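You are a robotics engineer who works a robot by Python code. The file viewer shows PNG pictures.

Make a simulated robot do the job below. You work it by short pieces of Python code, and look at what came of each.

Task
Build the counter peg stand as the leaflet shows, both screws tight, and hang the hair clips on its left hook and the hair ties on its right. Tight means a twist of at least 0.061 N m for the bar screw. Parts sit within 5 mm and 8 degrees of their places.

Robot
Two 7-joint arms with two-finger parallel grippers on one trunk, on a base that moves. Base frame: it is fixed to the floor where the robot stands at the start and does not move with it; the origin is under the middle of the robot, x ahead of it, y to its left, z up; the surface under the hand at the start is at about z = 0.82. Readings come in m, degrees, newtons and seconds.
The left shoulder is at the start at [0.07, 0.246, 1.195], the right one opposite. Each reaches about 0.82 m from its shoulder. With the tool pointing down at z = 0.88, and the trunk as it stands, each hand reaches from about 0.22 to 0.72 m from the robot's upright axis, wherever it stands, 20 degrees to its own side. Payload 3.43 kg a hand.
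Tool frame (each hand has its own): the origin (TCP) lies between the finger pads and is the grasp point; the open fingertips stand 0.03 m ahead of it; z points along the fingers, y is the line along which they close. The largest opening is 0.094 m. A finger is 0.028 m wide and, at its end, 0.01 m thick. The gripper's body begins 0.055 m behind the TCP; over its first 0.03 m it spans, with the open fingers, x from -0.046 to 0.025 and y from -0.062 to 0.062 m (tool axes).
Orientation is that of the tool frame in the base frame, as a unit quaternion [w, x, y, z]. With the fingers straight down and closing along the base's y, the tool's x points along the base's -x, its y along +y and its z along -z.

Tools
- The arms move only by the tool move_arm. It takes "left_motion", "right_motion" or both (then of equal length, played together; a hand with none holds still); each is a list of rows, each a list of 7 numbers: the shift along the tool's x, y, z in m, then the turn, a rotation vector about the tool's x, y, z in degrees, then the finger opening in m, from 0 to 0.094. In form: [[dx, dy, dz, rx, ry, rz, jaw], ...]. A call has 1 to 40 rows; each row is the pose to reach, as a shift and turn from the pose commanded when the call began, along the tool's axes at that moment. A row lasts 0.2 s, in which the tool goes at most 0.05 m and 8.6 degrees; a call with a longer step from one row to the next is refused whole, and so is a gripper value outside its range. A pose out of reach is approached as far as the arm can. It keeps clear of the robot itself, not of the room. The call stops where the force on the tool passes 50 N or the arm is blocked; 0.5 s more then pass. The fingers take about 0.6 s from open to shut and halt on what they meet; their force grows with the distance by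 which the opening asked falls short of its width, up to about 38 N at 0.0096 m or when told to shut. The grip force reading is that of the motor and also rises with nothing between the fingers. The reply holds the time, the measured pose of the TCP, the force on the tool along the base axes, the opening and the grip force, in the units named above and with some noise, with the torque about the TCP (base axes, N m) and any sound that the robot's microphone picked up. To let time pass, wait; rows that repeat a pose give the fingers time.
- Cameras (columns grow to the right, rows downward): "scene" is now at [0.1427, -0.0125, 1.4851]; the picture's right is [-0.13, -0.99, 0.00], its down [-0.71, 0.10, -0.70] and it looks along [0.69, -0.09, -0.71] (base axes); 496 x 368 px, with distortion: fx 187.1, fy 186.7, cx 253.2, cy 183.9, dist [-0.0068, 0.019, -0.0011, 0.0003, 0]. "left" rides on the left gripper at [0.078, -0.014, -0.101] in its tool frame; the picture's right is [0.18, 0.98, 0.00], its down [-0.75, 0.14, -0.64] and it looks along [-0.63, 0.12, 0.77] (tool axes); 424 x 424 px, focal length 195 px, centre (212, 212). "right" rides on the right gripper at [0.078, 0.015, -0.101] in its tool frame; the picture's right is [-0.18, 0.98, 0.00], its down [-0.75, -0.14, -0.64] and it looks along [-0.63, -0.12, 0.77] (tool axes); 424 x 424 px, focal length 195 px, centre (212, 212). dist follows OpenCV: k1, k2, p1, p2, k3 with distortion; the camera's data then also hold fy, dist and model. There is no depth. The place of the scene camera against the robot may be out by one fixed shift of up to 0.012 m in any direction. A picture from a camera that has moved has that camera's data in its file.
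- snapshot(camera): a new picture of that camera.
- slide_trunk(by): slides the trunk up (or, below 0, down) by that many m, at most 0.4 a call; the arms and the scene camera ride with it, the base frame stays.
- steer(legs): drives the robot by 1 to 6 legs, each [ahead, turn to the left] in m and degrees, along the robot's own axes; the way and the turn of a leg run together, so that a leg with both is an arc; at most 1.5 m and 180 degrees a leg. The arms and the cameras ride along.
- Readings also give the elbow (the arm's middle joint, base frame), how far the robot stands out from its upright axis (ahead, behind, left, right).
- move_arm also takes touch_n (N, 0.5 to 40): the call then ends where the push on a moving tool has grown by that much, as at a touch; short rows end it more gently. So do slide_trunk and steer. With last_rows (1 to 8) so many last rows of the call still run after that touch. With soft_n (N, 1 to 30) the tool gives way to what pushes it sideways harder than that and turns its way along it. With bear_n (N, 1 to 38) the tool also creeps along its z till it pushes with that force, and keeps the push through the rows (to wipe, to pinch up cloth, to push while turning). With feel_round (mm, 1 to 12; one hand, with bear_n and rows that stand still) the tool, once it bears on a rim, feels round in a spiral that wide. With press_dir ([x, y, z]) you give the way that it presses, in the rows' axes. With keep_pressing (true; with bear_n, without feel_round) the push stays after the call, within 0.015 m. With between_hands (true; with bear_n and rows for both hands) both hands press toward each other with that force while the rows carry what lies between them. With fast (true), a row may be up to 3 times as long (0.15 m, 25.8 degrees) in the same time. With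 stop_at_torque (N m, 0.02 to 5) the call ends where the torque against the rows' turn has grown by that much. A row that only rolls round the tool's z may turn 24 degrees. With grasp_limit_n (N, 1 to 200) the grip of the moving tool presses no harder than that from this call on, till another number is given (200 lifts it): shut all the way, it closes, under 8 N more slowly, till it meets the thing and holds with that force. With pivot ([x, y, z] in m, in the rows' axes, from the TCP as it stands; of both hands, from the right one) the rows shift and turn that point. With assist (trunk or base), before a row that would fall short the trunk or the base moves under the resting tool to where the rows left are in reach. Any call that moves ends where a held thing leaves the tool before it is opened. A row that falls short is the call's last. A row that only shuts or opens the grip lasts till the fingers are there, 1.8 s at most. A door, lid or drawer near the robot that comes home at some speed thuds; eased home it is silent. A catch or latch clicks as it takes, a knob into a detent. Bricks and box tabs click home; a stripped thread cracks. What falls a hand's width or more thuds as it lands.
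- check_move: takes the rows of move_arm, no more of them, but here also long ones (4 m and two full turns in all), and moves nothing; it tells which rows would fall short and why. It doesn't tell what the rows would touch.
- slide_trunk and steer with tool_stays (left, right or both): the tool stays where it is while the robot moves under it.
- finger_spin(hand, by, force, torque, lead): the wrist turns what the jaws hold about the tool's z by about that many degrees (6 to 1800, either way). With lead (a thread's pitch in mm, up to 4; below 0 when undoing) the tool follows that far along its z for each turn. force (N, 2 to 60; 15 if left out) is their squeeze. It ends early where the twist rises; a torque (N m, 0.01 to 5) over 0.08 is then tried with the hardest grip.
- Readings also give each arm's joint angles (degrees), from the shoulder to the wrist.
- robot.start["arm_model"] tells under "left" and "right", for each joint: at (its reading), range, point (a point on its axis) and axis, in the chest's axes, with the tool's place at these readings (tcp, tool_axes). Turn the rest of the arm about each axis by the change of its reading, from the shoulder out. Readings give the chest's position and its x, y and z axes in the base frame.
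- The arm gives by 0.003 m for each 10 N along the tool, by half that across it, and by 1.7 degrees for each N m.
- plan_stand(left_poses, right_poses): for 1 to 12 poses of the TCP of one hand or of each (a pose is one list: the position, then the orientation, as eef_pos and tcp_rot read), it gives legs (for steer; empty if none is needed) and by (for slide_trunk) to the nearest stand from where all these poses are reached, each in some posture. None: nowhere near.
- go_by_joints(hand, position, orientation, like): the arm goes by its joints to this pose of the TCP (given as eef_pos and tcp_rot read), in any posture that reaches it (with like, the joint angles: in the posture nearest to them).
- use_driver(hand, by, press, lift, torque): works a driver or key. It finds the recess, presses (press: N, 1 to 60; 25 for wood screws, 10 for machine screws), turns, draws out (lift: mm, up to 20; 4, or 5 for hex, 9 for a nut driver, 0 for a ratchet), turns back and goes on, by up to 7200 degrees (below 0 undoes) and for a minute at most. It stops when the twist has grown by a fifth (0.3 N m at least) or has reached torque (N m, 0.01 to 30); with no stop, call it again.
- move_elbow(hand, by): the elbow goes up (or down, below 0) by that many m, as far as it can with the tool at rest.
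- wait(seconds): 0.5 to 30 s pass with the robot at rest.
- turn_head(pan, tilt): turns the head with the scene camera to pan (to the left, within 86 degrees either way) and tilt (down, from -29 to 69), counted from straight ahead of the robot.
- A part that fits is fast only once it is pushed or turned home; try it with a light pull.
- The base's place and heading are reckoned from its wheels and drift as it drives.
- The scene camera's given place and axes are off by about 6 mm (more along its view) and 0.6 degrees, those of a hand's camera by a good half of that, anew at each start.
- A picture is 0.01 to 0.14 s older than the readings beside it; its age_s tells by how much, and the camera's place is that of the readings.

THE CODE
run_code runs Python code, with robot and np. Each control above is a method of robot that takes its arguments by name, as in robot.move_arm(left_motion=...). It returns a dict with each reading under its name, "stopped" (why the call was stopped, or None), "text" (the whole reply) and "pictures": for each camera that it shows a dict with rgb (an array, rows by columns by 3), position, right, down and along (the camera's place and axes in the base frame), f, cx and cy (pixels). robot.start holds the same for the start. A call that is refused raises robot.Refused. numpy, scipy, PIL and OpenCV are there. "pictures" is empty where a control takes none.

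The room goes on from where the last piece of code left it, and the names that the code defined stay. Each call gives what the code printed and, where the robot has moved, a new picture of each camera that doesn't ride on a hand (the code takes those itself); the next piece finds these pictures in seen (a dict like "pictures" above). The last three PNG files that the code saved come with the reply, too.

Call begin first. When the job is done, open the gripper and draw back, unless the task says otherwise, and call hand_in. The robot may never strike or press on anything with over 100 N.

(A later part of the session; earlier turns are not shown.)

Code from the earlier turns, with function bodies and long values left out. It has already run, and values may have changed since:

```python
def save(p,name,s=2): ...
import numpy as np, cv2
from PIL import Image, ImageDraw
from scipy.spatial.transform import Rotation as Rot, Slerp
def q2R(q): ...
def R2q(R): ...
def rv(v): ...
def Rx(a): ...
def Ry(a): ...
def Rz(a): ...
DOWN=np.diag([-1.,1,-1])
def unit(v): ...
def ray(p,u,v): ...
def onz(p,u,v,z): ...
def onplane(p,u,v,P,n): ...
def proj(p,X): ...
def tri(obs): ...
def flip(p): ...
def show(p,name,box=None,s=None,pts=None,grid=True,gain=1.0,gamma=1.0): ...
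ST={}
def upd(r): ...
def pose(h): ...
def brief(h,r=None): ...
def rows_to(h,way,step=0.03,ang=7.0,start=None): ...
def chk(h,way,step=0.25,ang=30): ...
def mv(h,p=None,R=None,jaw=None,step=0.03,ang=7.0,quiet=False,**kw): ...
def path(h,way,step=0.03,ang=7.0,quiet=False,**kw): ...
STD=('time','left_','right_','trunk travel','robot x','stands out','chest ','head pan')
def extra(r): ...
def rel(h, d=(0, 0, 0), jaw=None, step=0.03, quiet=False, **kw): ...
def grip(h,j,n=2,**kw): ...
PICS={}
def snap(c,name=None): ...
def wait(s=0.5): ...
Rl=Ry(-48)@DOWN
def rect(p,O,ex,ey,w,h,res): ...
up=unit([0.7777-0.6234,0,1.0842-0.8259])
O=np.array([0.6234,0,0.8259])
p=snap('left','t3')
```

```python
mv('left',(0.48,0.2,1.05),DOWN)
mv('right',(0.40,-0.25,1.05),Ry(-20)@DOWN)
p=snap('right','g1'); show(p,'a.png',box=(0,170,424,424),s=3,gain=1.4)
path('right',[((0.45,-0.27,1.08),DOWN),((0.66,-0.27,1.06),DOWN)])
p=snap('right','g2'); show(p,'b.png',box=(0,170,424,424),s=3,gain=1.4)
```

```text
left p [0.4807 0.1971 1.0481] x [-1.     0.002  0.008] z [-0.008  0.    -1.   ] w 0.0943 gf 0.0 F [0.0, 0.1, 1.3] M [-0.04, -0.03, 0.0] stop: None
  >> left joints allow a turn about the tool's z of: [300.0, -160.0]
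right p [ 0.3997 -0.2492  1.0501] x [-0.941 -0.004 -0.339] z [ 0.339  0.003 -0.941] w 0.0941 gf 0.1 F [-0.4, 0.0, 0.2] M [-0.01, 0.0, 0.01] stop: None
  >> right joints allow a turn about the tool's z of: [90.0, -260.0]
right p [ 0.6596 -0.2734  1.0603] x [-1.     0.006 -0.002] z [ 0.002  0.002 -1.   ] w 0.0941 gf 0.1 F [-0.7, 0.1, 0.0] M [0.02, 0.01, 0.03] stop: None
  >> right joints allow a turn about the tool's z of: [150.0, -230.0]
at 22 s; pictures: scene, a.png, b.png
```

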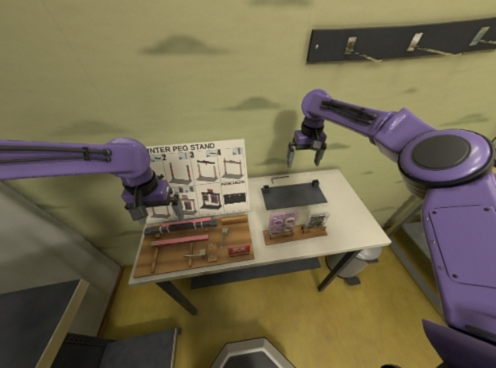

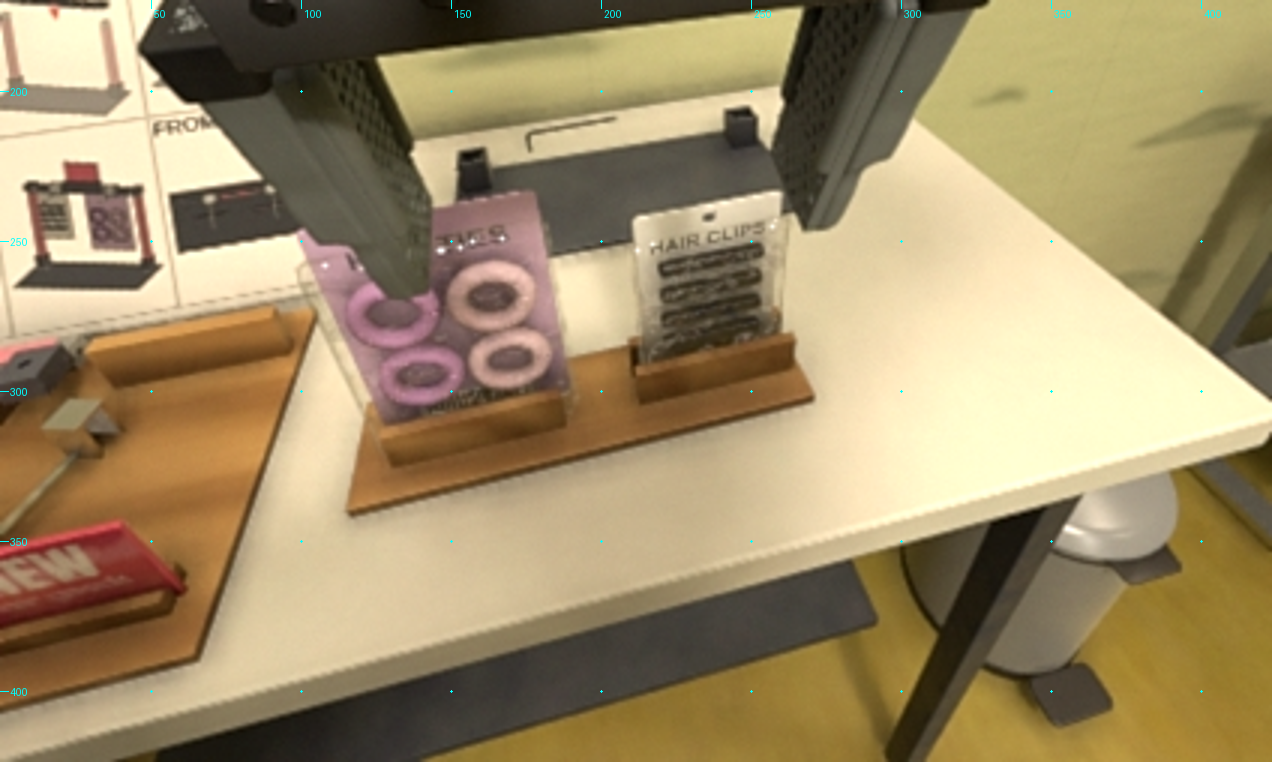

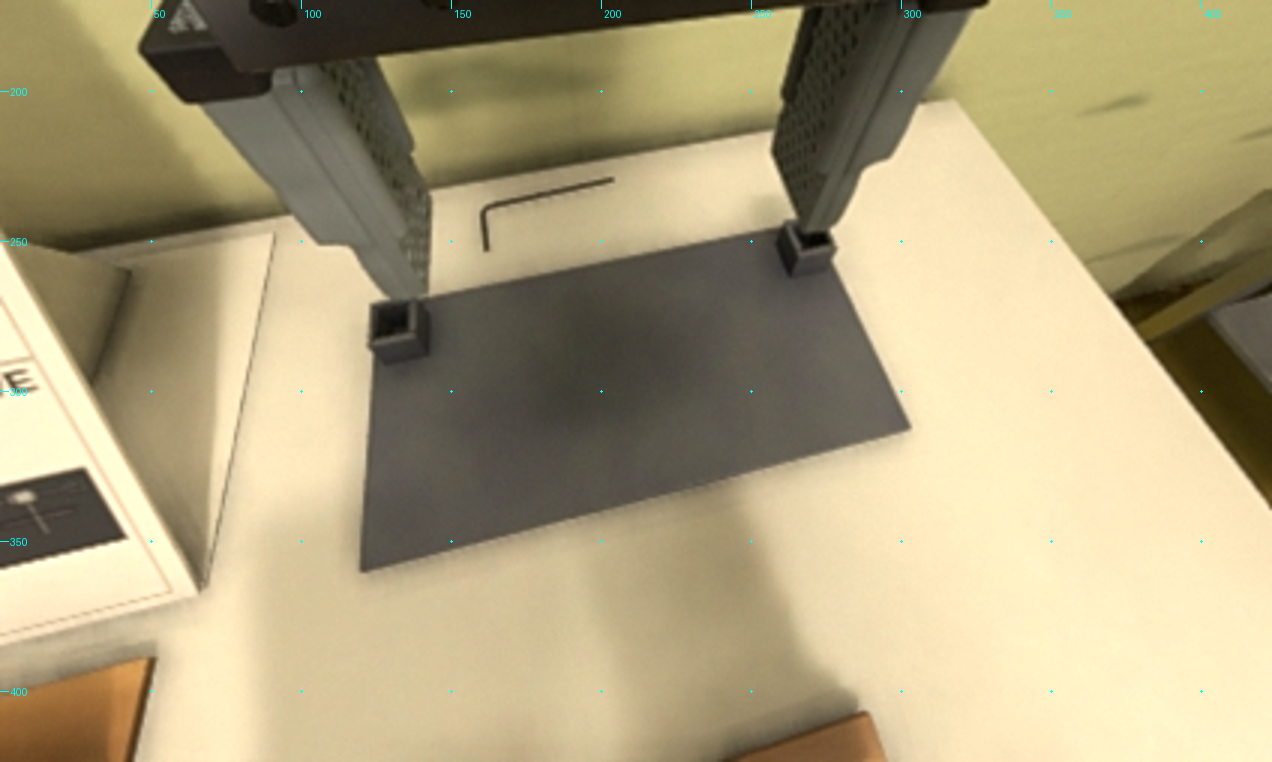

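```python
S1=snap('scene','s1')
path('right',[((0.55,-0.27,1.12),DOWN),((0.36,-0.25,1.12),DOWN)])
mv('left',(0.36,0.25,1.12),DOWN)
print(ST['stands out'])
upd(robot.turn_head(pan=0,tilt=69))
p=snap('scene','s2'); show(p,'a.png',s=2)
upd(robot.turn_head(pan=-20,tilt=20))
p=snap('scene','s3'); show(p,'b.png',s=2)
print(robot.slide_trunk.__doc__)
```

```text
right p [ 0.3603 -0.2476  1.1194] x [-1.    -0.002 -0.008] z [ 0.008 -0.002 -1.   ] w 0.0941 gf 0.0 F [-0.8, -0.1, 0.0] M [-0.03, 0.02, 0.03] stop: None
  >> right joints allow a turn about the tool's z of: [90.0, -280.0]
left p [0.3614 0.2495 1.1199] x [-1.     0.002 -0.006] z [ 0.006 -0.008 -1.   ] w 0.0943 gf 0.0 F [-0.2, -0.9, -0.1] M [-0.01, 0.02, -0.02] stop: None
  >> left joints allow a turn about the tool's z of: [270.0, -90.0]
[0.415, 0.272, 0.568, 0.577]
None
at 29 s; pictures: scene, a.png, b.png
```

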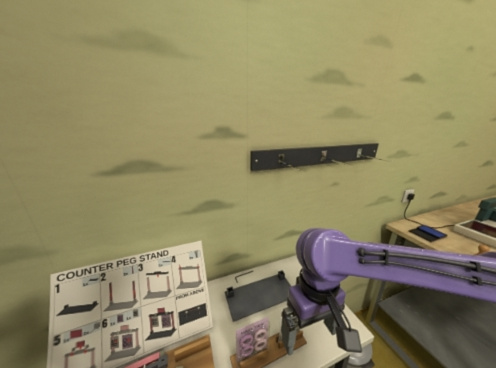

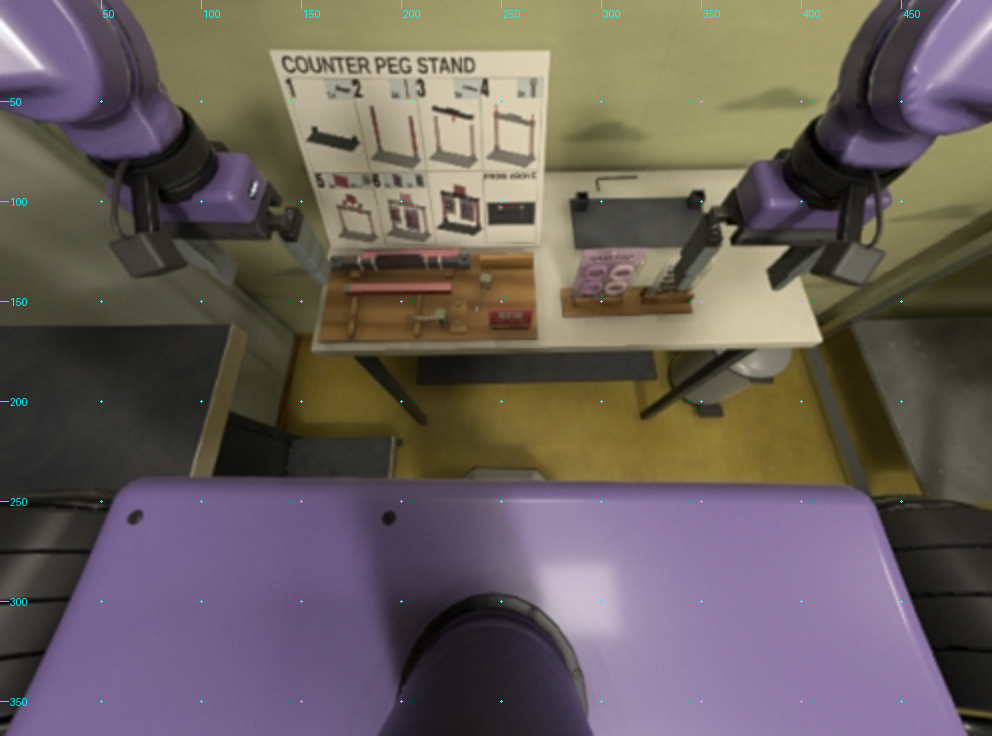

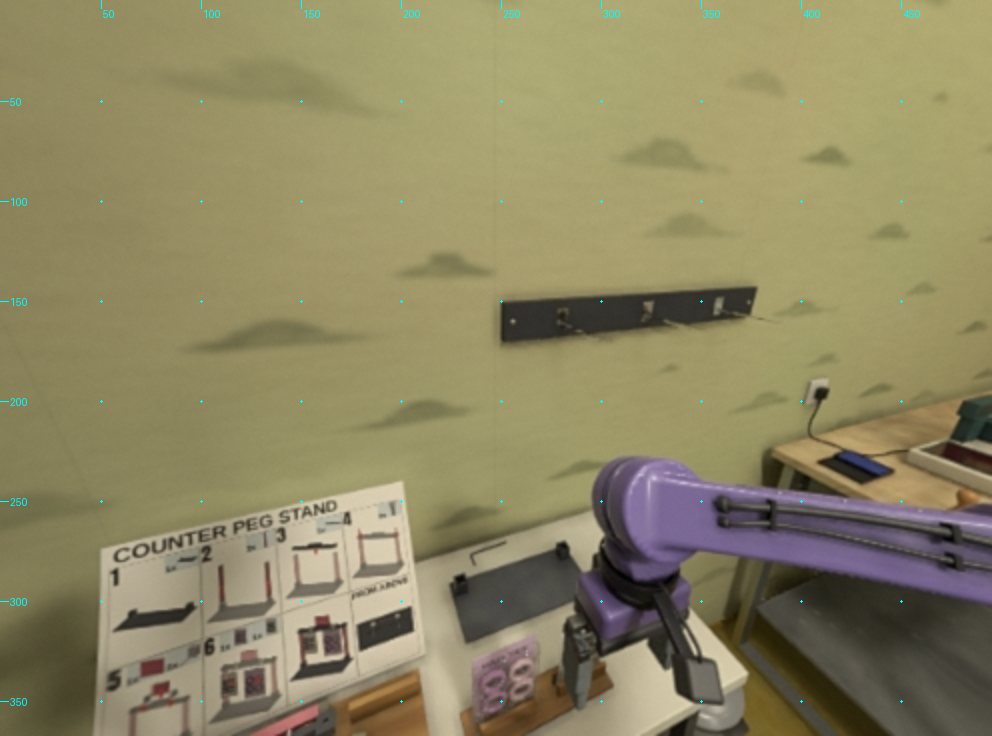

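```python
p=PICS['s3']
for u,v in [(250,150),(250,170),(281,162),(325,158),(377,150)]:
    print(onplane(p,u,v,(0.85,0,0),(1,0,0)))
print('hook tip',onplane(p,303,168,(0,-0.39,0),(0,1,0)))
p=PICS['s2']
print('low shelf',onz(p,198,219,0.15),'top shelf',onz(p,120,163,0.8), 'base', onz(p,250,234,0.2))
r=upd(robot.steer(legs=[[0.14,0]])); print(r['text'])
upd(robot.turn_head(pan=-10,tilt=50))
```

```text
[ 0.85   -0.279   1.4053]
[ 0.85   -0.2785  1.3237]
[ 0.85   -0.4191  1.3457]
[ 0.85   -0.6502  1.346 ]
[ 0.85   -0.9783  1.3635]
hook tip [ 0.6483 -0.39    1.3729]
low shelf [0.358 0.385 0.15 ] top shelf [0.4552 0.5212 0.8   ] base [0.2508 0.0209 0.2   ]
time: 31.1
left_eef_pos: [0.5002, 0.2529, 1.1203]
left_tcp_rot: [0.001, 0.0, 1.0, -0.003]
left_contact_force: [0.0, -0.5, 0.3]
left_moment: [0.03, 0.02, 0.01]
left_width: 0.0943
left_gripper_force: 0.0
left_joint angles: [169.7, 59.8, 27.9, 131.9, -28.1, -97.1, 79.0]
left_elbow: [0.2615, 0.4895, 1.3448]
right_eef_pos: [0.4997, -0.2475, 1.1193]
right_tcp_rot: [0.001, -0.001, 1.0, 0.0]
right_contact_force: [0.1, 0.8, -0.2]
right_moment: [-0.01, 0.03, 0.01]
right_width: 0.0941
right_gripper_force: 0.0
right_joint angles: [161.0, 64.5, 37.7, 131.8, -29.1, -103.5, 85.3]
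right_elbow: [0.2757, -0.4985, 1.3185]
trunk travel left (down, up): [-0.775, 0.065]
robot x, y, heading: [0.1378, 0.0032, -0.0]
stands out: [0.417, 0.272, 0.568, 0.576]
chest position: [0.1399, 0.0014, 1.1944]
chest axes: [[1.0, -0.0002, -0.0016], [0.0002, 1.0, 0.0], [0.0016, 0.0, 1.0]]
head pan, tilt: [-20.1, 20.0]
at 32 s; pictures: scene
```

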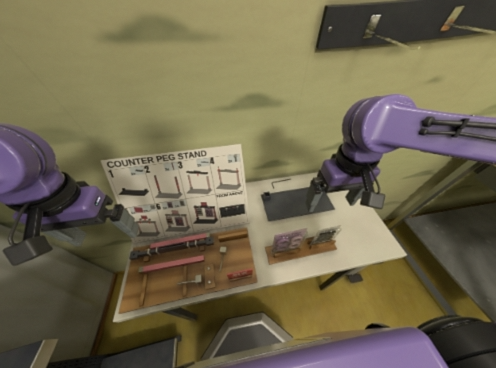

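```python
r=robot.snapshot(camera='right'); print(r.keys()); print(r['text'])
for i in range(5):
    r=wait(0.5); p=robot.snapshot(camera='right')['pictures']['right']
    P,R=pose('right')
    print(P,ST['right_tcp_rot'],p['position'],p['along'],R.T@(p['position']-P),R.T@p['along'],ST['robot x, y, heading'],ST['chest position'])
```

```text
dict_keys(['stopped', 'text', 'taken', 'pictures'])
taken
[ 0.4986 -0.2463  1.1195] [0.002, -0.001, 1.0, 0.0] [ 0.4206 -0.2326  1.2201] [ 0.6347 -0.1169 -0.7639] [ 0.0776  0.0139 -0.1009] [-0.6314 -0.1182  0.7664] [0.1377, 0.0032, -0.0] [0.1378, 0.0012, 1.195]
[ 0.4986 -0.2463  1.1195] [0.002, -0.001, 1.0, 0.0] [ 0.4207 -0.2325  1.2201] [ 0.6347 -0.1169 -0.7639] [ 0.0775  0.014  -0.1009] [-0.6314 -0.1182  0.7664] [0.1377, 0.0032, -0.0] [0.1379, 0.0012, 1.195]
[ 0.4986 -0.2463  1.1195] [0.002, -0.001, 1.0, 0.0] [ 0.4207 -0.2325  1.2201] [ 0.6347 -0.1169 -0.7639] [ 0.0775  0.014  -0.1009] [-0.6314 -0.1182  0.7664] [0.1376, 0.0032, -0.0] [0.1379, 0.0012, 1.195]
[ 0.4986 -0.2463  1.1195] [0.002, -0.001, 1.0, 0.0] [ 0.4207 -0.2325  1.2201] [ 0.6347 -0.1169 -0.7639] [ 0.0775  0.014  -0.1009] [-0.6314 -0.1182  0.7664] [0.1376, 0.0032, -0.0] [0.1379, 0.0012, 1.195]
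[ 0.4986 -0.2463  1.1195] [0.002, -0.001, 1.0, 0.0] [ 0.4207 -0.2325  1.2201] [ 0.6347 -0.1169 -0.7639] [ 0.0775  0.014  -0.1009] [-0.6314 -0.1182  0.7664] [0.1376, 0.0032, -0.0] [0.1379, 0.0012, 1.195]
at 35 s; pictures: scene
```

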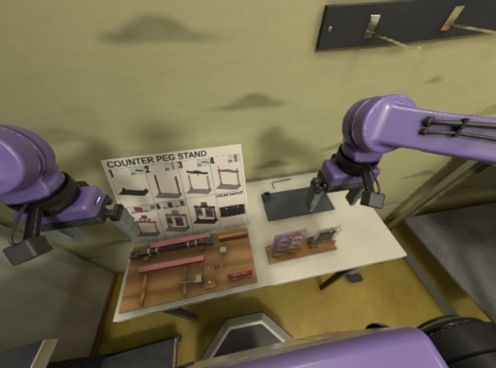

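```python
def snap(c,name=None,w=0.5):
    if w: wait(w)
    r=robot.snapshot(camera=c); p=dict(r['pictures'][c])
    if c!='scene':
        p=flip(p); p['tcp']=pose(c)
    p['cam']=c
    if name: PICS[name]=p
    return p
def extra(r):
    return ' | '.join(l for l in r['text'].split('\n') if l.strip() and not l.startswith(STD) and 'joints allow' not in l)
CP=[((0.62,0.17,1.07),Ry(-35)@DOWN),
((0.63,0.22,1.07),Rz(-30)@Ry(-35)@DOWN),
((0.63,0.12,1.07),Rz(25)@Ry(-35)@DOWN),
((0.60,0.15,1.02),Ry(-25)@DOWN@Rz(35)),
((0.60,0.15,1.03),Ry(-30)@DOWN@Rz(75)),
((0.60,0.15,1.02),Ry(-25)@DOWN@Rz(-35)),
((0.60,0.15,1.03),Ry(-30)@DOWN@Rz(-75)),
((0.59,0.15,1.0),Ry(-10)@DOWN)]
ims=[]
for i,(P,R) in enumerate(CP):
    mv('left',P,R,quiet=True)
    p=snap('left','cl%d'%i); print(pose('left')[0]); ims.append(p['rgb'])
Image.fromarray(np.vstack([np.hstack(ims[:4]),np.hstack(ims[4:])])).save('a.png')
```

```text
[0.6212 0.1694 1.0703]
[0.6292 0.2203 1.0706]
[0.6296 0.1188 1.0699]
[0.5996 0.1524 1.0203]
[0.6005 0.1481 1.0297]
[0.6004 0.1505 1.0187]
[0.5987 0.1503 1.0306]
[0.5909 0.1497 0.9993]
at 57 s; pictures: scene, a.png
```

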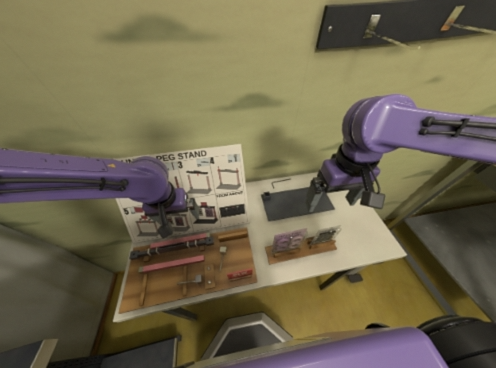

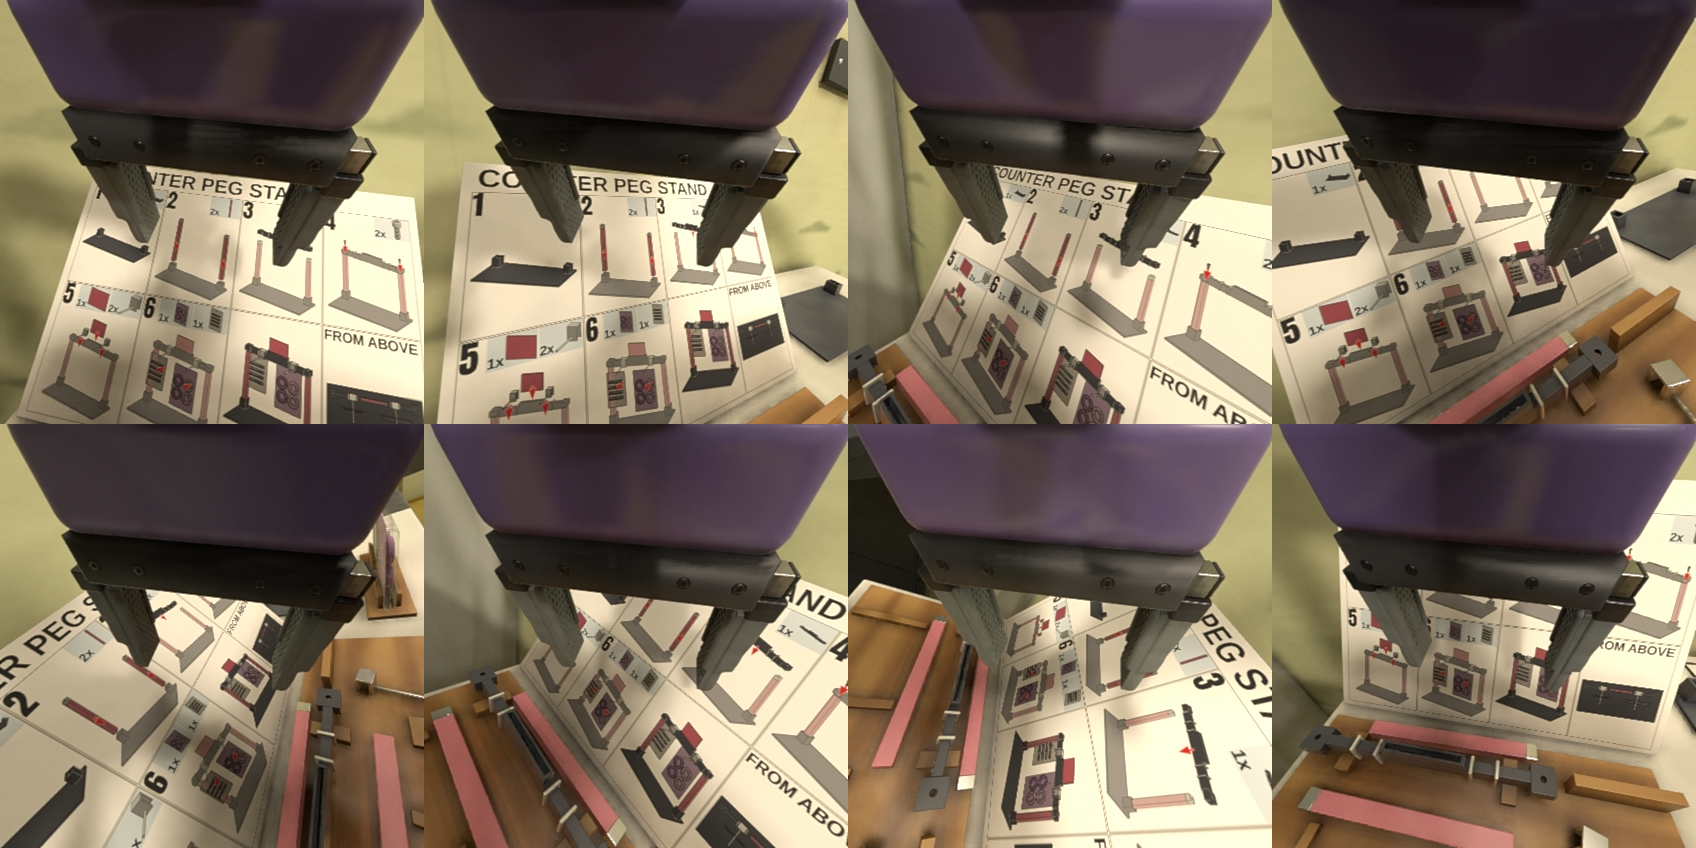

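```python
path('left',[((0.55,0.2,1.08),DOWN),((0.5,0.42,1.12),DOWN)])
CP=[((0.62,0.10,1.07),Ry(-35)@DOWN),
((0.63,0.14,1.07),Rz(-15)@Ry(-35)@DOWN),
((0.63,0.05,1.07),Rz(35)@Ry(-35)@DOWN),
((0.60,0.10,1.02),Ry(-25)@DOWN@Rz(35)),
((0.60,0.10,1.03),Ry(-30)@DOWN@Rz(70)),
((0.60,0.10,1.02),Ry(-25)@DOWN@Rz(-35)),
((0.60,0.10,1.03),Ry(-30)@DOWN@Rz(-75)),
((0.59,0.10,1.0),Ry(-10)@DOWN)]
chk('right',[((0.55,-0.05,1.12),DOWN)]+CP)
```

```text
left p [0.5008 0.4192 1.1211] x [-1.     0.002 -0.004] z [ 0.004 -0.    -1.   ] w 0.0943 gf 0.2 F [0.1, 0.2, 0.5] M [0.02, 0.01, -0.01] stop: None
right hand would fall short: row 11 (row 11: the arm would meet the robot's body; short by 0.002 m and 8.0 degrees; another posture of the arm reaches the last pose; with assist the robot looks for a place from which the rows are in reach)
at 60 s; pictures: scene
```

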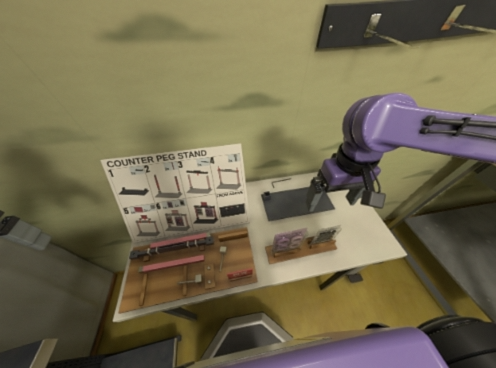

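```python
CP[4]=((0.60,0.06,1.03),Ry(-22)@DOWN@Rz(55))
r=chk('right',[((0.55,-0.05,1.12),DOWN)]+CP)
if 'every row' in r['text']:
    mv('right',(0.55,-0.05,1.12),DOWN)
    ims=[]
    for i,(P,R) in enumerate(CP):
        mv('right',P,R,quiet=True)
        p=snap('right','cr%d'%i); print(pose('right')[0]); ims.append(p['rgb'])
    Image.fromarray(np.vstack([np.hstack(ims[:4]),np.hstack(ims[4:])])).save('a.png')
```

```text
every row is in reach
right p [ 0.5503 -0.0489  1.1188] x [-1.    -0.002 -0.004] z [ 0.004  0.    -1.   ] w 0.0941 gf 0.1 F [0.7, -0.1, -0.2] M [0.04, -0.01, 0.0] stop: None
[0.6192 0.0996 1.0698]
[0.6314 0.1388 1.0698]
[0.6298 0.051  1.0702]
[0.6005 0.1013 1.0201]
[0.5984 0.0585 1.0316]
[0.6007 0.0987 1.0189]
[0.5984 0.1021 1.0292]
[0.5918 0.0983 1.0015]
at 84 s; pictures: scene, a.png
```

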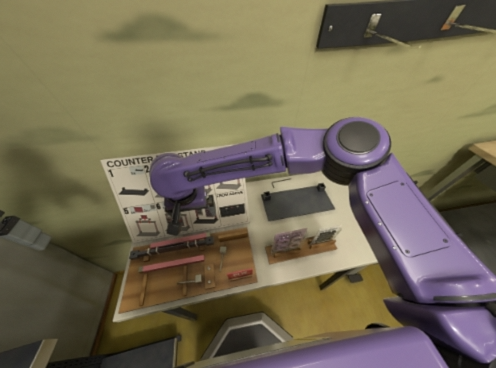

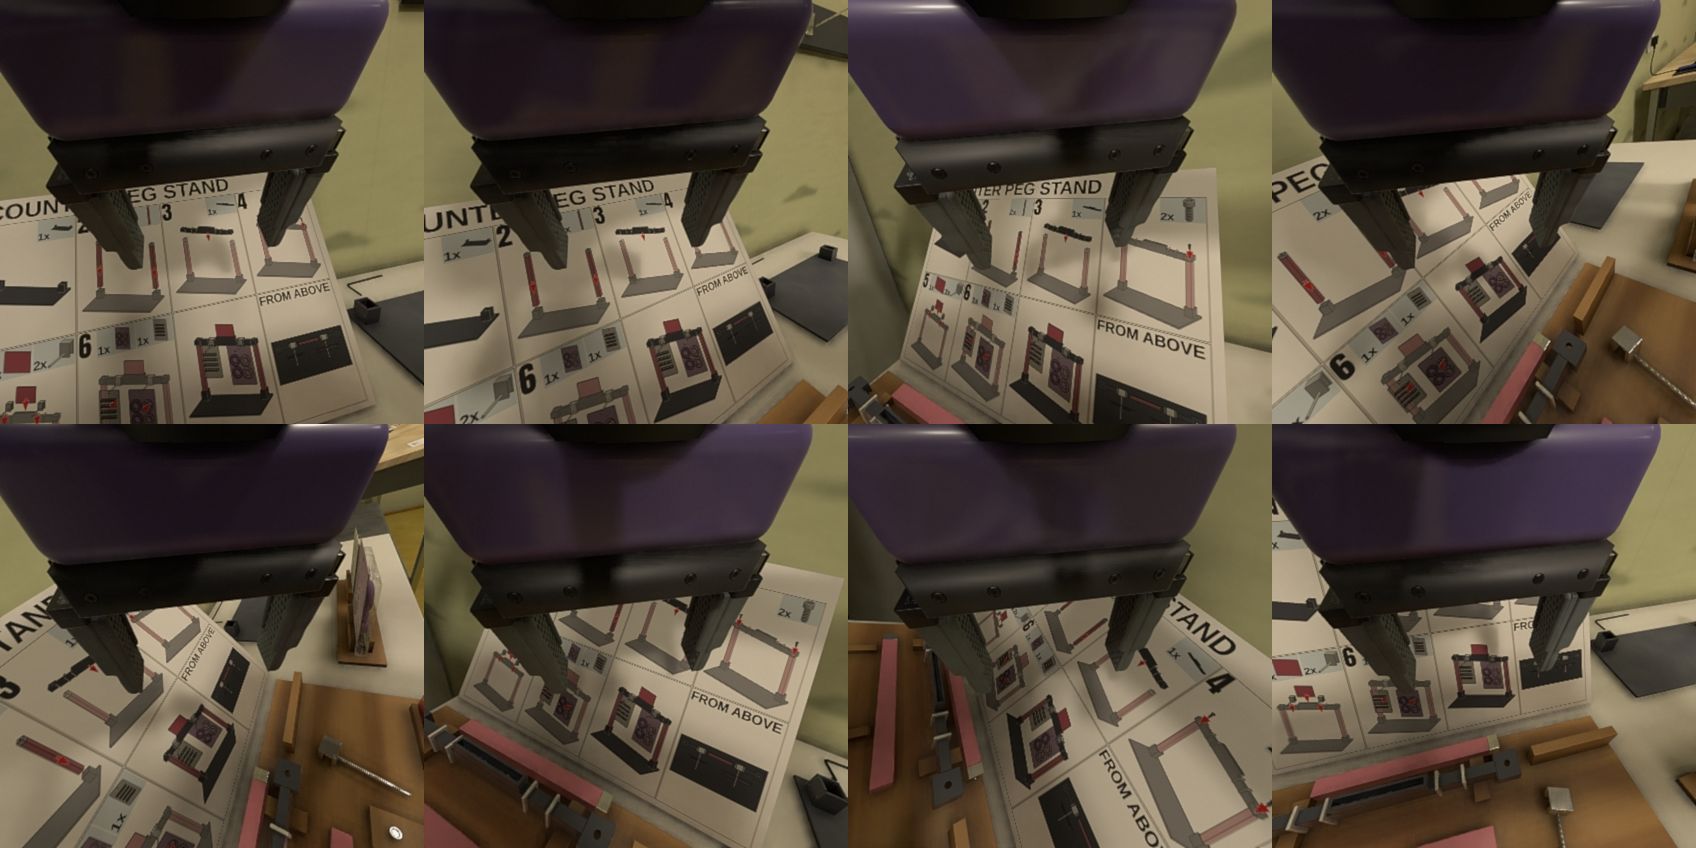

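```python
from scipy.optimize import least_squares
import pickle
names=['cl%d'%i for i in range(8)]+['cr%d'%i for i in range(8)]
MASK={}
for c in('left','right'):
    m=np.ones((424,424),np.uint8)
    if c=='left':
        cv2.fillPoly(m,[np.array([(0,0),(423,0),(423,60),(385,160),(366,195),(345,205),(315,252),(290,272),(268,272),(268,185),(162,172),(165,220),(150,248),(132,248),(65,160),(55,105),(0,20)])],0)
    else:
        cv2.fillPoly(m,[np.array([(0,0),(400,0),(400,30),(352,150),(320,200),(298,232),(278,253),(262,253),(252,220),(258,178),(135,190),(150,240),(146,274),(125,274),(42,195),(40,140),(0,80)])],0)
    MASK[c]=m
CAL={'left':np.zeros(7),'right':np.zeros(7)}
def cal(p,x=None):
    if p['cam']=='scene' or p.get('caled'): return p
    x=CAL[p['cam']] if x is None else x
    q=dict(p); B=np.array([p['right'],p['down'],p['along']]).T
    U,_,V=np.linalg.svd(B); B=U@V
    q['position']=p['position']+B@x[:3]; B2=B@Rot.from_rotvec(x[3:6]).as_matrix()
    q['right'],q['down'],q['along']=B2.T; q['cx']=p['cx']+0; q['f']=p['f']*(1+x[6]); q['caled']=True
    return q
def rectm(p,O,ex,ey,w,h,res):
    img=rect(p,O,ex,ey,w,h,res); q=dict(p); q['rgb']=MASK[p['cam']]*255
    return img,rect(q,O,ex,ey,w,h,res)>250
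def planeframe(a):
    # a: x offset at z=.826, lean, yaw
    Rm=Rz(a[2])@Ry(a[1]); up=Rm@[0,0,1]; ex=Rm@[0,-1,0]
    return np.array([a[0],0.37,0.826])+up*0.31,ex,-up
PL=np.array([0.6234,30.9,0.])
sift=cv2.SIFT_create(contrastThreshold=0.02)
def feats():
    O,ex,ey=planeframe(PL); F=[]
    for n in names:
        p=cal(PICS[n]); img,m=rectm(p,O,ex,ey,0.44,0.31,0.0005)
        g=cv2.cvtColor(img,cv2.COLOR_RGB2GRAY).astype(np.float32); g=g/(cv2.GaussianBlur(g,(0,0),25)+5); g=np.clip(g*150,0,255).astype(np.uint8)
        m=cv2.erode(m.astype(np.uint8),np.ones((15,15),np.uint8))
        F.append((p,g,m))
    return F,(O,ex,ey)
F,(O,ex,ey)=feats()
KD=[sift.detectAndCompute(g,m) for p,g,m in F]
pairs=[]
bf=cv2.BFMatcher()
for i in range(16):
    for j in range(i+1,16):
        ms=bf.knnMatch(KD[i][1],KD[j][1],k=2); a=[];b=[]
        for m1,m2 in ms:
            A=np.array(KD[i][0][m1.queryIdx].pt);B=np.array(KD[j][0][m1.trainIdx].pt)
            if m1.distance<0.8*m2.distance and np.linalg.norm(A-B)<40: a.append(A);b.append(B)
        if len(a)<10: continue
        a=np.array(a);b=np.array(b); H,inl=cv2.findHomography(a,b,cv2.RANSAC,1.5); inl=inl.ravel()>0
        if inl.sum()<10: continue
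        f=lambda p,A:np.array([proj(p,O+ex*u*0.0005+ey*v*0.0005) for u,v in A])
        k=np.random.permutation(inl.sum())[:40]
        pairs.append((i,j,f(F[i][0],a[inl][k]),f(F[j][0],b[inl][k])))
print(len(pairs))
def back(p,uv,O,n):
    d=p['along'][None]+((uv[:,0]-p['cx'])/p['f'])[:,None]*p['right']+((uv[:,1]-p['cy'])/p['f'])[:,None]*p['down']
    return p['position']+d*(((O-p['position'])@n)/(d@n))[:,None]
def res(x):
    O,ex,ey=planeframe(x[14:17]); n=np.cross(ex,ey)
    ps=[cal(PICS[nm],x[:7] if nm[1]=='l' else x[7:14]) for nm in names]
    out=[np.concatenate([(back(ps[i],a,O,n)-back(ps[j],b,O,n))@np.array([ex,ey]).T for i,j,a,b in pairs]).ravel()*1000]
    out.append(np.array([x[6],x[13]])*1e5)
    return np.concatenate(out)
x0=np.r_[np.zeros(14),PL]
print('rms0',np.sqrt(np.mean(res(x0)**2)))
s=least_squares(res,x0,loss='soft_l1',f_scale=0.5,x_scale=np.r_[[1e-3]*14,1e-3,.1,.1])
print('rms',np.sqrt(np.mean(res(s.x)**2)),np.median(np.abs(res(s.x))))
print(s.x[:3]*1000,np.degrees(s.x[3:6]),s.x[7:10]*1000,np.degrees(s.x[10:13]),s.x[14:])
```

```text
120
rms0 5.67844751728923
rms 0.8741358292830138 0.5618031395484411
[-1.5846  1.2491 -5.4156] [-0.0888  0.1488 -0.3683] [ 2.9513 -2.0413 -5.4048] [-0.0646  0.2253 -0.573 ] [ 0.609  30.066   1.2115]
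at 84 s; pictures: none, as the robot has not moved
```

```python
CAL['left']=s.x[:7].copy();CAL['right']=s.x[7:14].copy();PL=s.x[14:17].copy()
def pert(p,e):
    q=dict(p); Rm=Rot.from_rotvec(e[3:]).as_matrix(); T=p['tcp'][0]
    q['position']=T+Rm@(p['position']-T)+e[:3]
    for k in('right','down','along'): q[k]=Rm@p[k]
    return q
def res2(x,sp=0.001,sr=np.radians(0.2),sf=1e3):
    O,ex,ey=planeframe(x[14:17]); n=np.cross(ex,ey); E=x[17:].reshape(-1,6)
    ps=[pert(cal(PICS[nm],x[:7] if nm[1]=='l' else x[7:14]),E[k]) for k,nm in enumerate(names)]
    out=[np.concatenate([(back(ps[i],a,O,n)-back(ps[j],b,O,n))@np.array([ex,ey]).T for i,j,a,b in pairs]).ravel()*1000]
    out.append(np.array([x[6],x[13]])*sf); out.append((E/np.array([sp]*3+[sr]*3)).ravel()*1.0)
    return np.concatenate(out)
x0=np.r_[s.x,np.zeros(96)]
s2=least_squares(res2,x0,loss='soft_l1',f_scale=1.0,x_scale=np.r_[[1e-3]*14,1e-3,.1,.1,[1e-3]*96],max_nfev=15)
rr=res2(s2.x)[:-98]; print(np.sqrt(np.mean(rr**2)),np.median(abs(rr)))
x=s2.x;print(x[:3]*1000,np.degrees(x[3:6]),x[6],x[7:10]*1000,np.degrees(x[10:13]),x[13],x[14:17])
E=x[17:].reshape(-1,6); print(np.c_[E[:,:3]*1000,np.degrees(E[:,3:])].round(2))
```

```text
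0.2493597397888727 0.14734997933614863
[ 1.1333  1.9351 -2.1475] [ 0.0632 -0.3468 -0.2072] 0.0004959138892718138 [ 4.6457 -1.1248 -2.5067] [ 0.1596 -0.3247 -0.4369] 0.00019342080491594976 [ 0.601  30.0325  1.9769]
[[-0.12 -2.47 -0.79  0.04 -0.01 -0.11]
 [-0.93 -2.99 -0.9  -0.01  0.12 -0.04]
 [-1.26  0.45  0.    0.1  -0.06  0.09]
 [ 0.62  0.46  0.63 -0.04  0.02 -0.05]
 [ 0.68 -1.46  0.03 -0.02  0.01  0.06]
 [ 0.24 -0.33  0.01 -0.07 -0.06 -0.01]
 [-0.79 -0.12 -0.51 -0.01  0.09  0.08]
 [ 0.3   0.05  1.58  0.07  0.02 -0.04]
 [ 0.29 -0.26 -0.57  0.01 -0.01  0.02]
 [-1.03 -0.14 -1.08  0.04 -0.01 -0.06]
 [-0.46  1.73 -1.71 -0.02  0.02  0.02]
 [ 0.16 -0.01  0.06  0.02 -0.03 -0.01]
 [-0.26  1.29  0.47 -0.01 -0.05  0.04]
 [ 0.86  0.35  0.95 -0.02 -0.11  0.02]
 [ 0.84  0.51  1.72 -0.01  0.02 -0.06]
 [ 0.27  0.22  0.42 -0.05  0.04  0.03]]
at 84 s; pictures: none, as the robot has not moved
```

```python
CAL['left']=x[:7].copy();CAL['right']=x[7:14].copy();PL=x[14:17].copy()
O,ex,ey=planeframe(PL); RES=0.0005
def norm_g(img):
    g=cv2.cvtColor(img,cv2.COLOR_RGB2GRAY).astype(np.float32); return g/(cv2.GaussianBlur(g,(0,0),25)+5)
acc=0;ws=0
for k,nm in enumerate(names):
    p=pert(cal(PICS[nm]),E[k]); img,m=rectm(p,O,ex,ey,0.44,0.31,RES)
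    m=cv2.erode(m.astype(np.uint8),np.ones((9,9),np.uint8)); w=cv2.GaussianBlur(m.astype(np.float32),(0,0),8)**4*m
    acc=acc+norm_g(img)*w; ws=ws+w
REF=(acc/(ws+1e-6)).astype(np.float32); REFM=ws>0.5
Image.fromarray(np.clip(REF*180,0,255).astype(np.uint8)).save('a.png')
cs=cv2.goodFeaturesToTrack(REF,400,0.01,10,mask=cv2.erode(REFM.astype(np.uint8),np.ones((61,61),np.uint8)))[:,0].astype(int)
cs=cs[(cs[:,0]>30)&(cs[:,1]>30)&(cs[:,0]<REF.shape[1]-30)&(cs[:,1]<REF.shape[0]-30)]
def pnp(p0):
    p0=cal(p0); e=np.zeros(6)
    for it in range(2):
        p=pert(p0,e); img,m=rectm(p,O,ex,ey,0.44,0.31,RES); g=norm_g(img); XX=[];UV=[]
        for u,v in cs:
            if not m[v-28:v+29,u-28:u+29].all(): continue
            c=cv2.matchTemplate(g[v-28:v+29,u-28:u+29],REF[v-14:v+15,u-14:u+15],cv2.TM_CCOEFF_NORMED)
            j,i=np.unravel_index(c.argmax(),c.shape)
            if c.max()<0.8 or min(i,j)==0 or max(i,j)==28: continue
            dx=0.5*(c[j,i-1]-c[j,i+1])/(c[j,i-1]-2*c[j,i]+c[j,i+1]); dy=0.5*(c[j-1,i]-c[j+1,i])/(c[j-1,i]-2*c[j,i]+c[j+1,i])
            XX.append(O+ex*u*RES+ey*v*RES); UV.append(proj(p,O+ex*(u+i-14+dx)*RES+ey*(v+j-14+dy)*RES))
        XX=np.array(XX);UV=np.array(UV)
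        def f(e):
            q=pert(p0,e); d=XX-q['position']; zz=d@q['along']
            return np.r_[q['cx']+q['f']*(d@q['right'])/zz-UV[:,0],q['cy']+q['f']*(d@q['down'])/zz-UV[:,1]]
        s_=least_squares(f,e,loss='soft_l1',f_scale=0.3,x_scale=1e-3); e=s_.x
    return e,len(XX),np.median(abs(s_.fun))
def snap(c,name=None,w=0.5):
    if w: wait(w)
    r=robot.snapshot(camera=c); p=dict(r['pictures'][c])
    if c!='scene':
        p=flip(p); p['tcp']=pose(c)
    p['cam']=c; p['st']={k:v for k,v in ST.items() if k!='text'}
    if name: PICS[name]=p
    return p
mv('right',(0.62,0.08,1.05),Ry(-30)@DOWN)
for i,d in enumerate([(0,0,0),(0,0.004,0),(0,0.004,0),(0,0.004,0),(0,-0.004,0),(0,-0.004,0),(0,-0.004,0),(0,0,.004),(0,0,.004),(0,0,-.004),(0,0,-.004),(.004,0,0),(.004,0,0),(-.004,0,0),(-.004,0,0)]):
    if i: rel('right',d,quiet=True)
    p=snap('right','h%d'%i); e,n,md=pnp(p)
    print(d,p['tcp'][0],(e[:3]*1000).round(2),np.degrees(e[3:]).round(2),n,round(md,2),ST['right_joint angles'],ST['robot x, y, heading'])
```

```text
right p [0.6187 0.081  1.0499] x [-0.865 -0.001 -0.502] z [ 0.502 -0.002 -0.865] w 0.0941 gf 0.0 F [-0.7, -0.2, -0.6] M [0.01, 0.01, -0.01] stop: None
(0, 0, 0) [0.6189 0.0811 1.0498] [-0.95  1.   -0.79] [-0.01  0.03 -0.11] 224 0.04 [114.3, 4.1, 72.0, 98.3, -73.7, -86.6, 121.7] [0.1376, 0.0032, -0.0]
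(0, 0.004, 0) [0.6194 0.0858 1.0486] [ 0.88  0.42 -0.79] [ 0.04 -0.02 -0.07] 230 0.04 [114.3, 3.4, 72.0, 97.7, -73.5, -86.6, 121.7] [0.1376, 0.0032, -0.0]
(0, 0.004, 0) [0.619  0.0893 1.0492] [ 0.48  0.5  -1.24] [ 0.01  0.08 -0.02] 235 0.03 [114.3, 2.7, 72.0, 96.9, -73.3, -86.6, 121.7] [0.1376, 0.0032, -0.0]
(0, 0.004, 0) [0.6192 0.0939 1.0486] [ 0.31 -0.07  0.06] [ 0.01  0.02 -0.04] 233 0.04 [113.6, 2.1, 72.7, 96.1, -73.2, -87.5, 121.9] [0.1376, 0.0032, -0.0]
(0, -0.004, 0) [0.6198 0.0879 1.0489] [-1.21  1.02 -1.12] [ 0.09  0.05 -0.1 ] 235 0.04 [113.8, 2.8, 72.5, 96.8, -73.3, -87.3, 121.8] [0.1376, 0.0032, -0.0]
(0, -0.004, 0) [0.6185 0.0847 1.0488] [-0.58 -0.33 -0.38] [ 0.03  0.04 -0.05] 228 0.04 [114.0, 3.5, 72.3, 97.5, -73.5, -87.1, 121.7] [0.1376, 0.0032, -0.0]
(0, -0.004, 0) [0.6193 0.0807 1.0488] [ 0.86  0.44 -0.78] [ 0.05  0.   -0.04] 223 0.04 [114.2, 4.2, 72.1, 98.3, -73.6, -86.9, 121.7] [0.1376, 0.0032, -0.0]
(0, 0, 0.004) [0.6189 0.0802 1.0527] [-0.97  1.28 -0.81] [-0.03  0.03 -0.08] 226 0.04 [114.7, 4.3, 72.3, 98.3, -73.0, -87.0, 121.5] [0.1376, 0.0032, -0.0]
(0, 0, 0.004) [0.6192 0.0805 1.0581] [-0.61 -0.15 -1.39] [ 0.02  0.1  -0.02] 229 0.04 [115.2, 4.4, 72.6, 98.2, -72.4, -87.2, 121.2] [0.1376, 0.0032, -0.0]
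(0, 0, -0.004) [0.6194 0.0813 1.053 ] [ 0.82  0.86 -1.21] [-0.   -0.03 -0.02] 225 0.04 [114.9, 4.2, 72.2, 98.2, -72.9, -86.8, 121.4] [0.1376, 0.0032, -0.0]
(0, 0, -0.004) [0.6188 0.0806 1.0476] [0.48 0.91 0.55] [-0.05  0.07 -0.  ] 223 0.04 [114.6, 4.0, 71.8, 98.2, -73.4, -86.3, 121.5] [0.1376, 0.0032, -0.0]
(0.004, 0, 0) [0.6241 0.0811 1.0487] [-0.83  0.18  0.07] [-0.05  0.12  0.01] 213 0.04 [113.6, 4.3, 72.4, 97.5, -73.9, -87.1, 121.0] [0.1376, 0.0032, -0.0]
(0.004, 0, 0) [0.6257 0.0805 1.0488] [-0.57  1.34 -0.2 ] [-0.03  0.   -0.11] 209 0.04 [113.5, 4.3, 72.3, 96.9, -73.9, -86.9, 120.4] [0.1376, 0.0032, -0.0]
(-0.004, 0, 0) [0.6231 0.0811 1.0479] [-0.64  0.95  0.41] [0.04 0.01 0.01] 218 0.04 [113.8, 4.1, 72.3, 97.5, -73.7, -86.9, 121.0] [0.1376, 0.0032, -0.0]
(-0.004, 0, 0) [0.6201 0.0819 1.0495] [ 0.33  0.13 -0.75] [0.02 0.06 0.04] 223 0.04 [114.2, 4.1, 72.2, 98.2, -73.6, -86.9, 121.7] [0.1376, 0.0032, -0.0]
at 102 s; pictures: scene, a.png
```

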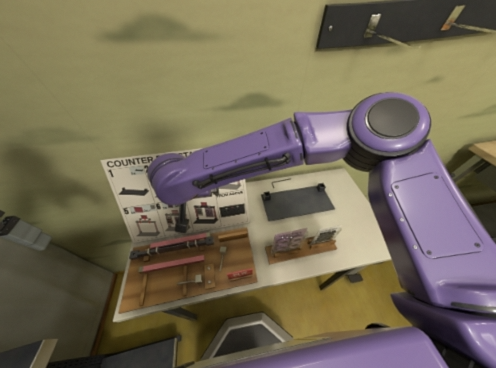

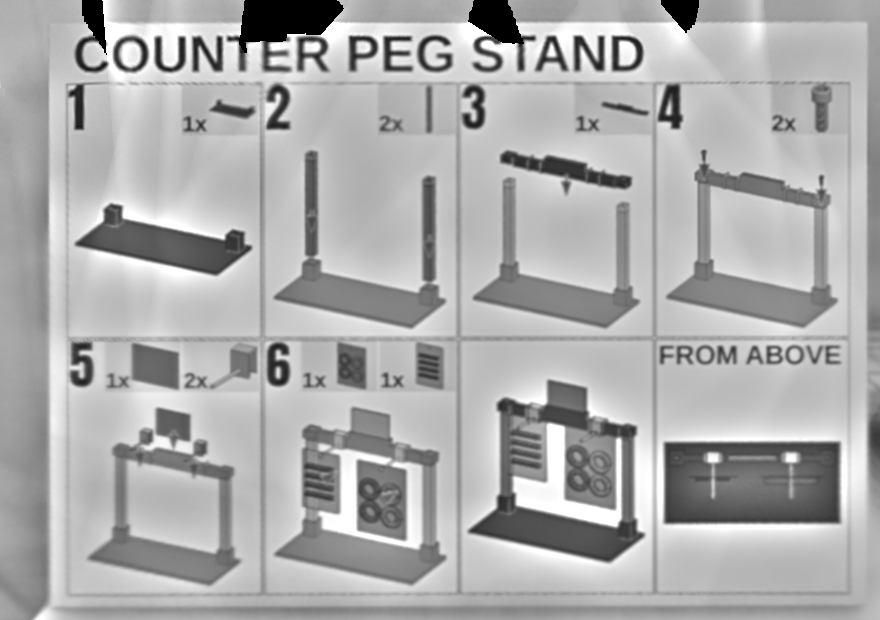

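```python
def fix(p):
    try:
        e,n,md=pnp(p)
        if n>=25 and md<0.2 and np.abs(e[:3]).max()<0.005:
            print('pnp',(e[:3]*1000).round(1),n); return pert(cal(p),e)
        print('no pnp',n)
    except Exception as ex_: print('no pnp')
    return cal(p)
for k,nm in enumerate(names): PICS[nm]=pert(cal(PICS[nm]),E[k])
# tool y along base x; camera on the -y side
RA=Rz(90)@DOWN
print(RA)
mv('right',(0.56,0.12,0.95),RA)
p=PICS['m1']=fix(snap('right')); show(p,'a.png',box=(0,170,424,424),s=3,gain=1.5)
mv('right',(0.54,0.22,0.95),RA)
p=PICS['m2']=fix(snap('right')); show(p,'b.png',box=(0,170,424,424),s=3,gain=1.5)
```

```text
[[-0. -1.  0.]
 [-1.  0.  0.]
 [ 0.  0. -1.]]
right p [0.5593 0.1205 0.9506] x [-0.003 -1.    -0.001] z [ 0.001  0.001 -1.   ] w 0.0941 gf 0.0 F [0.3, 0.1, -0.2] M [0.02, 0.0, -0.02] stop: None
pnp [ 1.7 -0.   2.5] 46
right p [0.5396 0.2173 0.949 ] x [ 0.003 -1.     0.001] z [-0.004 -0.001 -1.   ] w 0.0941 gf 0.0 F [-0.1, -0.7, -0.3] M [0.03, 0.01, 0.02] stop: None
pnp [ 2.3 -1.7  1.7] 58
at 108 s; pictures: scene, a.png, b.png
```

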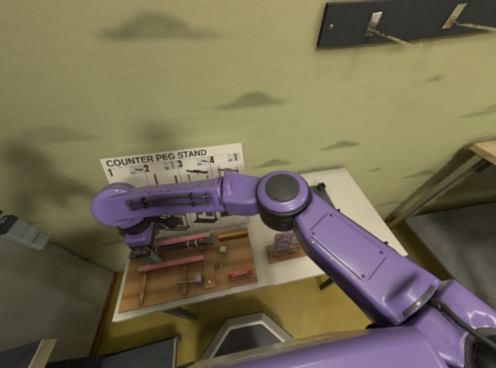

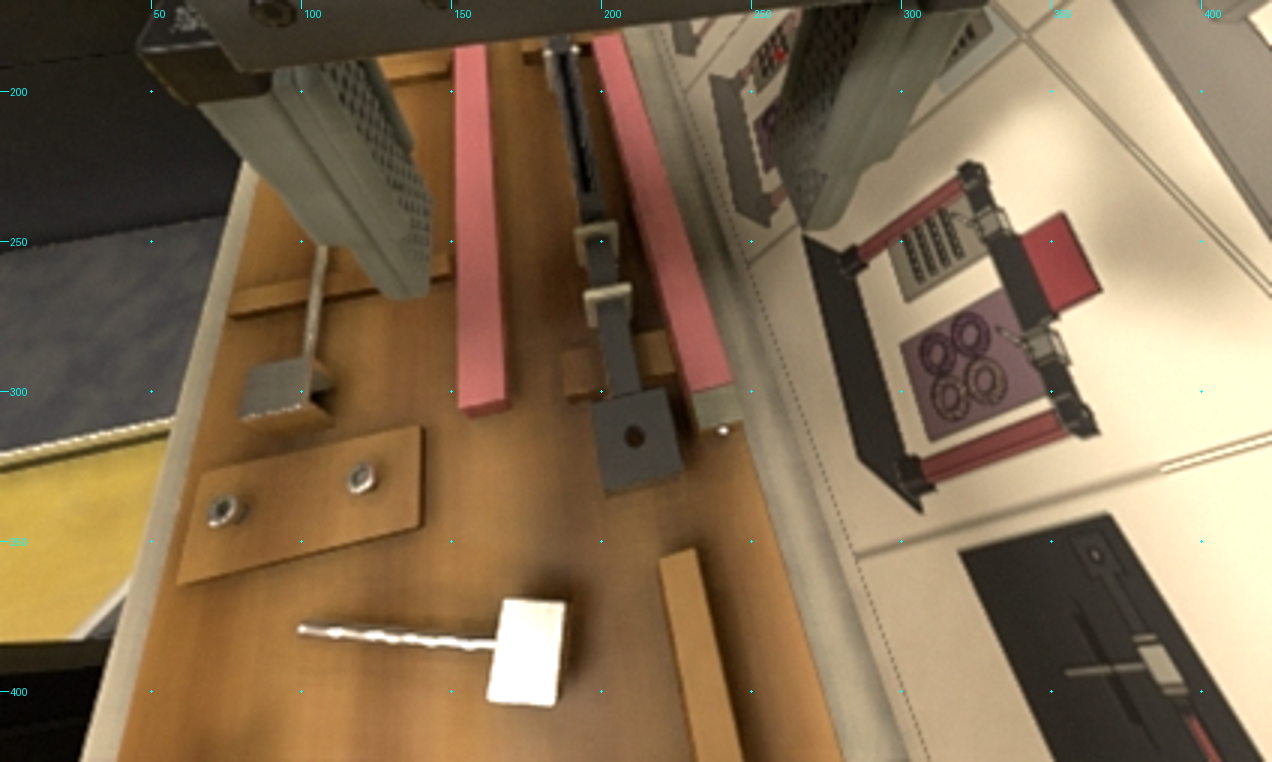

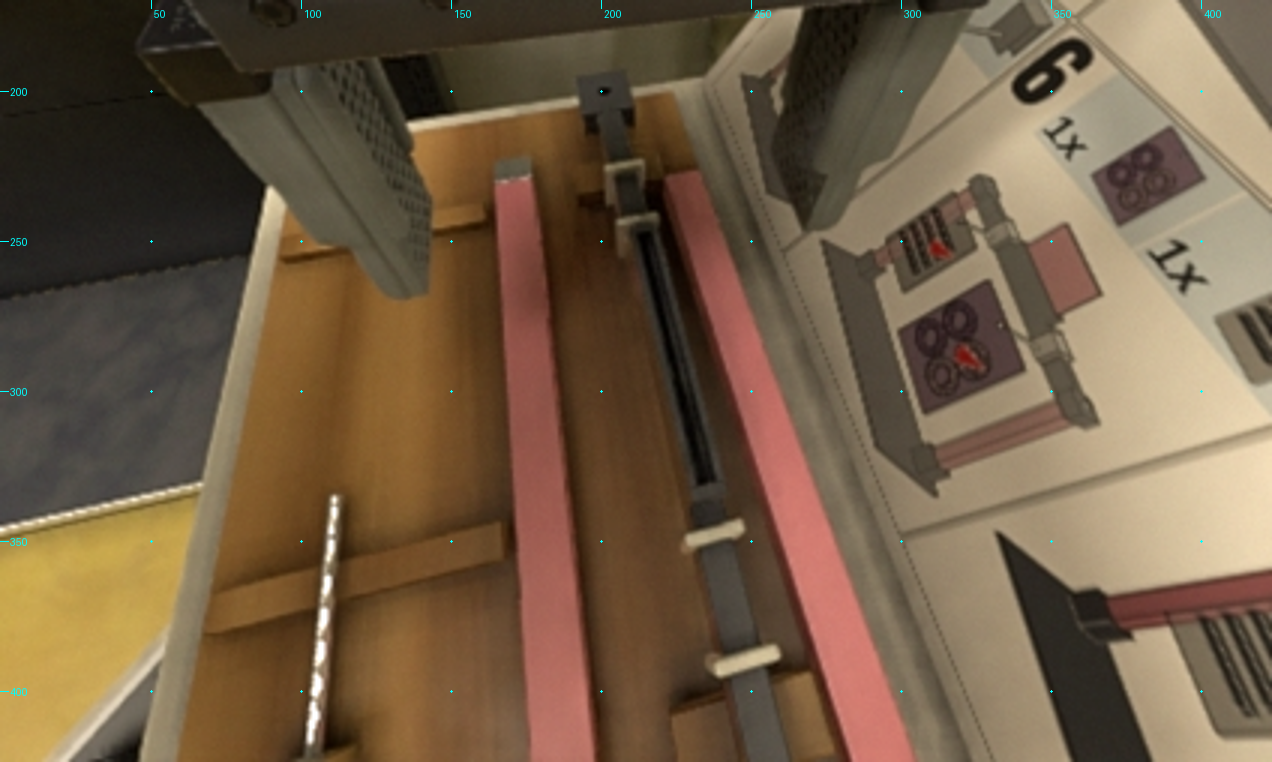

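```python
def P3(*obs):
    return tri([(PICS[n],u,v) for n,u,v in obs])
def c3(x,y,y0=170,s=3): return ((x+0.5)/s-1+0.5-0.0, (y+0.5)/s-0.5+y0)
def tiles(X,ns,name,r=30,s=7,pts=None,gain=None,ncol=3):
    T=[]
    for n in ns:
        p=PICS[n] if isinstance(n,str) else n
        u,v=np.round(proj(p,X)); g=gain if gain else (1.5 if p['cam']=='right' else 1.0)
        show(p,'/tmp/t.png',box=(u-r,v-r,u+r,v+r),s=s,pts=pts,gain=g); im=Image.open('/tmp/t.png').convert('RGB')
        ImageDraw.Draw(im).text((im.width-50,im.height-12),n if isinstance(n,str) else '',fill=(255,255,0)); T.append(np.array(im))
    while len(T)%ncol and len(T)>ncol: T.append(T[0]*0)
    Image.fromarray(np.vstack([np.hstack(T[i:i+ncol]) for i in range(0,len(T),ncol)])).save(name)
Xr=onz(PICS['m1'],211,315,0.855); Xl=onz(PICS['m2'],201,199.5,0.855); print(Xr,Xl)
tiles(Xr,['m1','cl7','cr7','cl4','cr6','cr4'],'a.png')
tiles(Xl+[-0.02,-0.02,-0.01],['m2','cl7','cl5','cl6'],'b.png',r=40,ncol=2)
```

```text
[0.5589 0.0832 0.855 ] [0.5514 0.3257 0.855 ]
at 108 s; pictures: a.png, t.png, b.png
```

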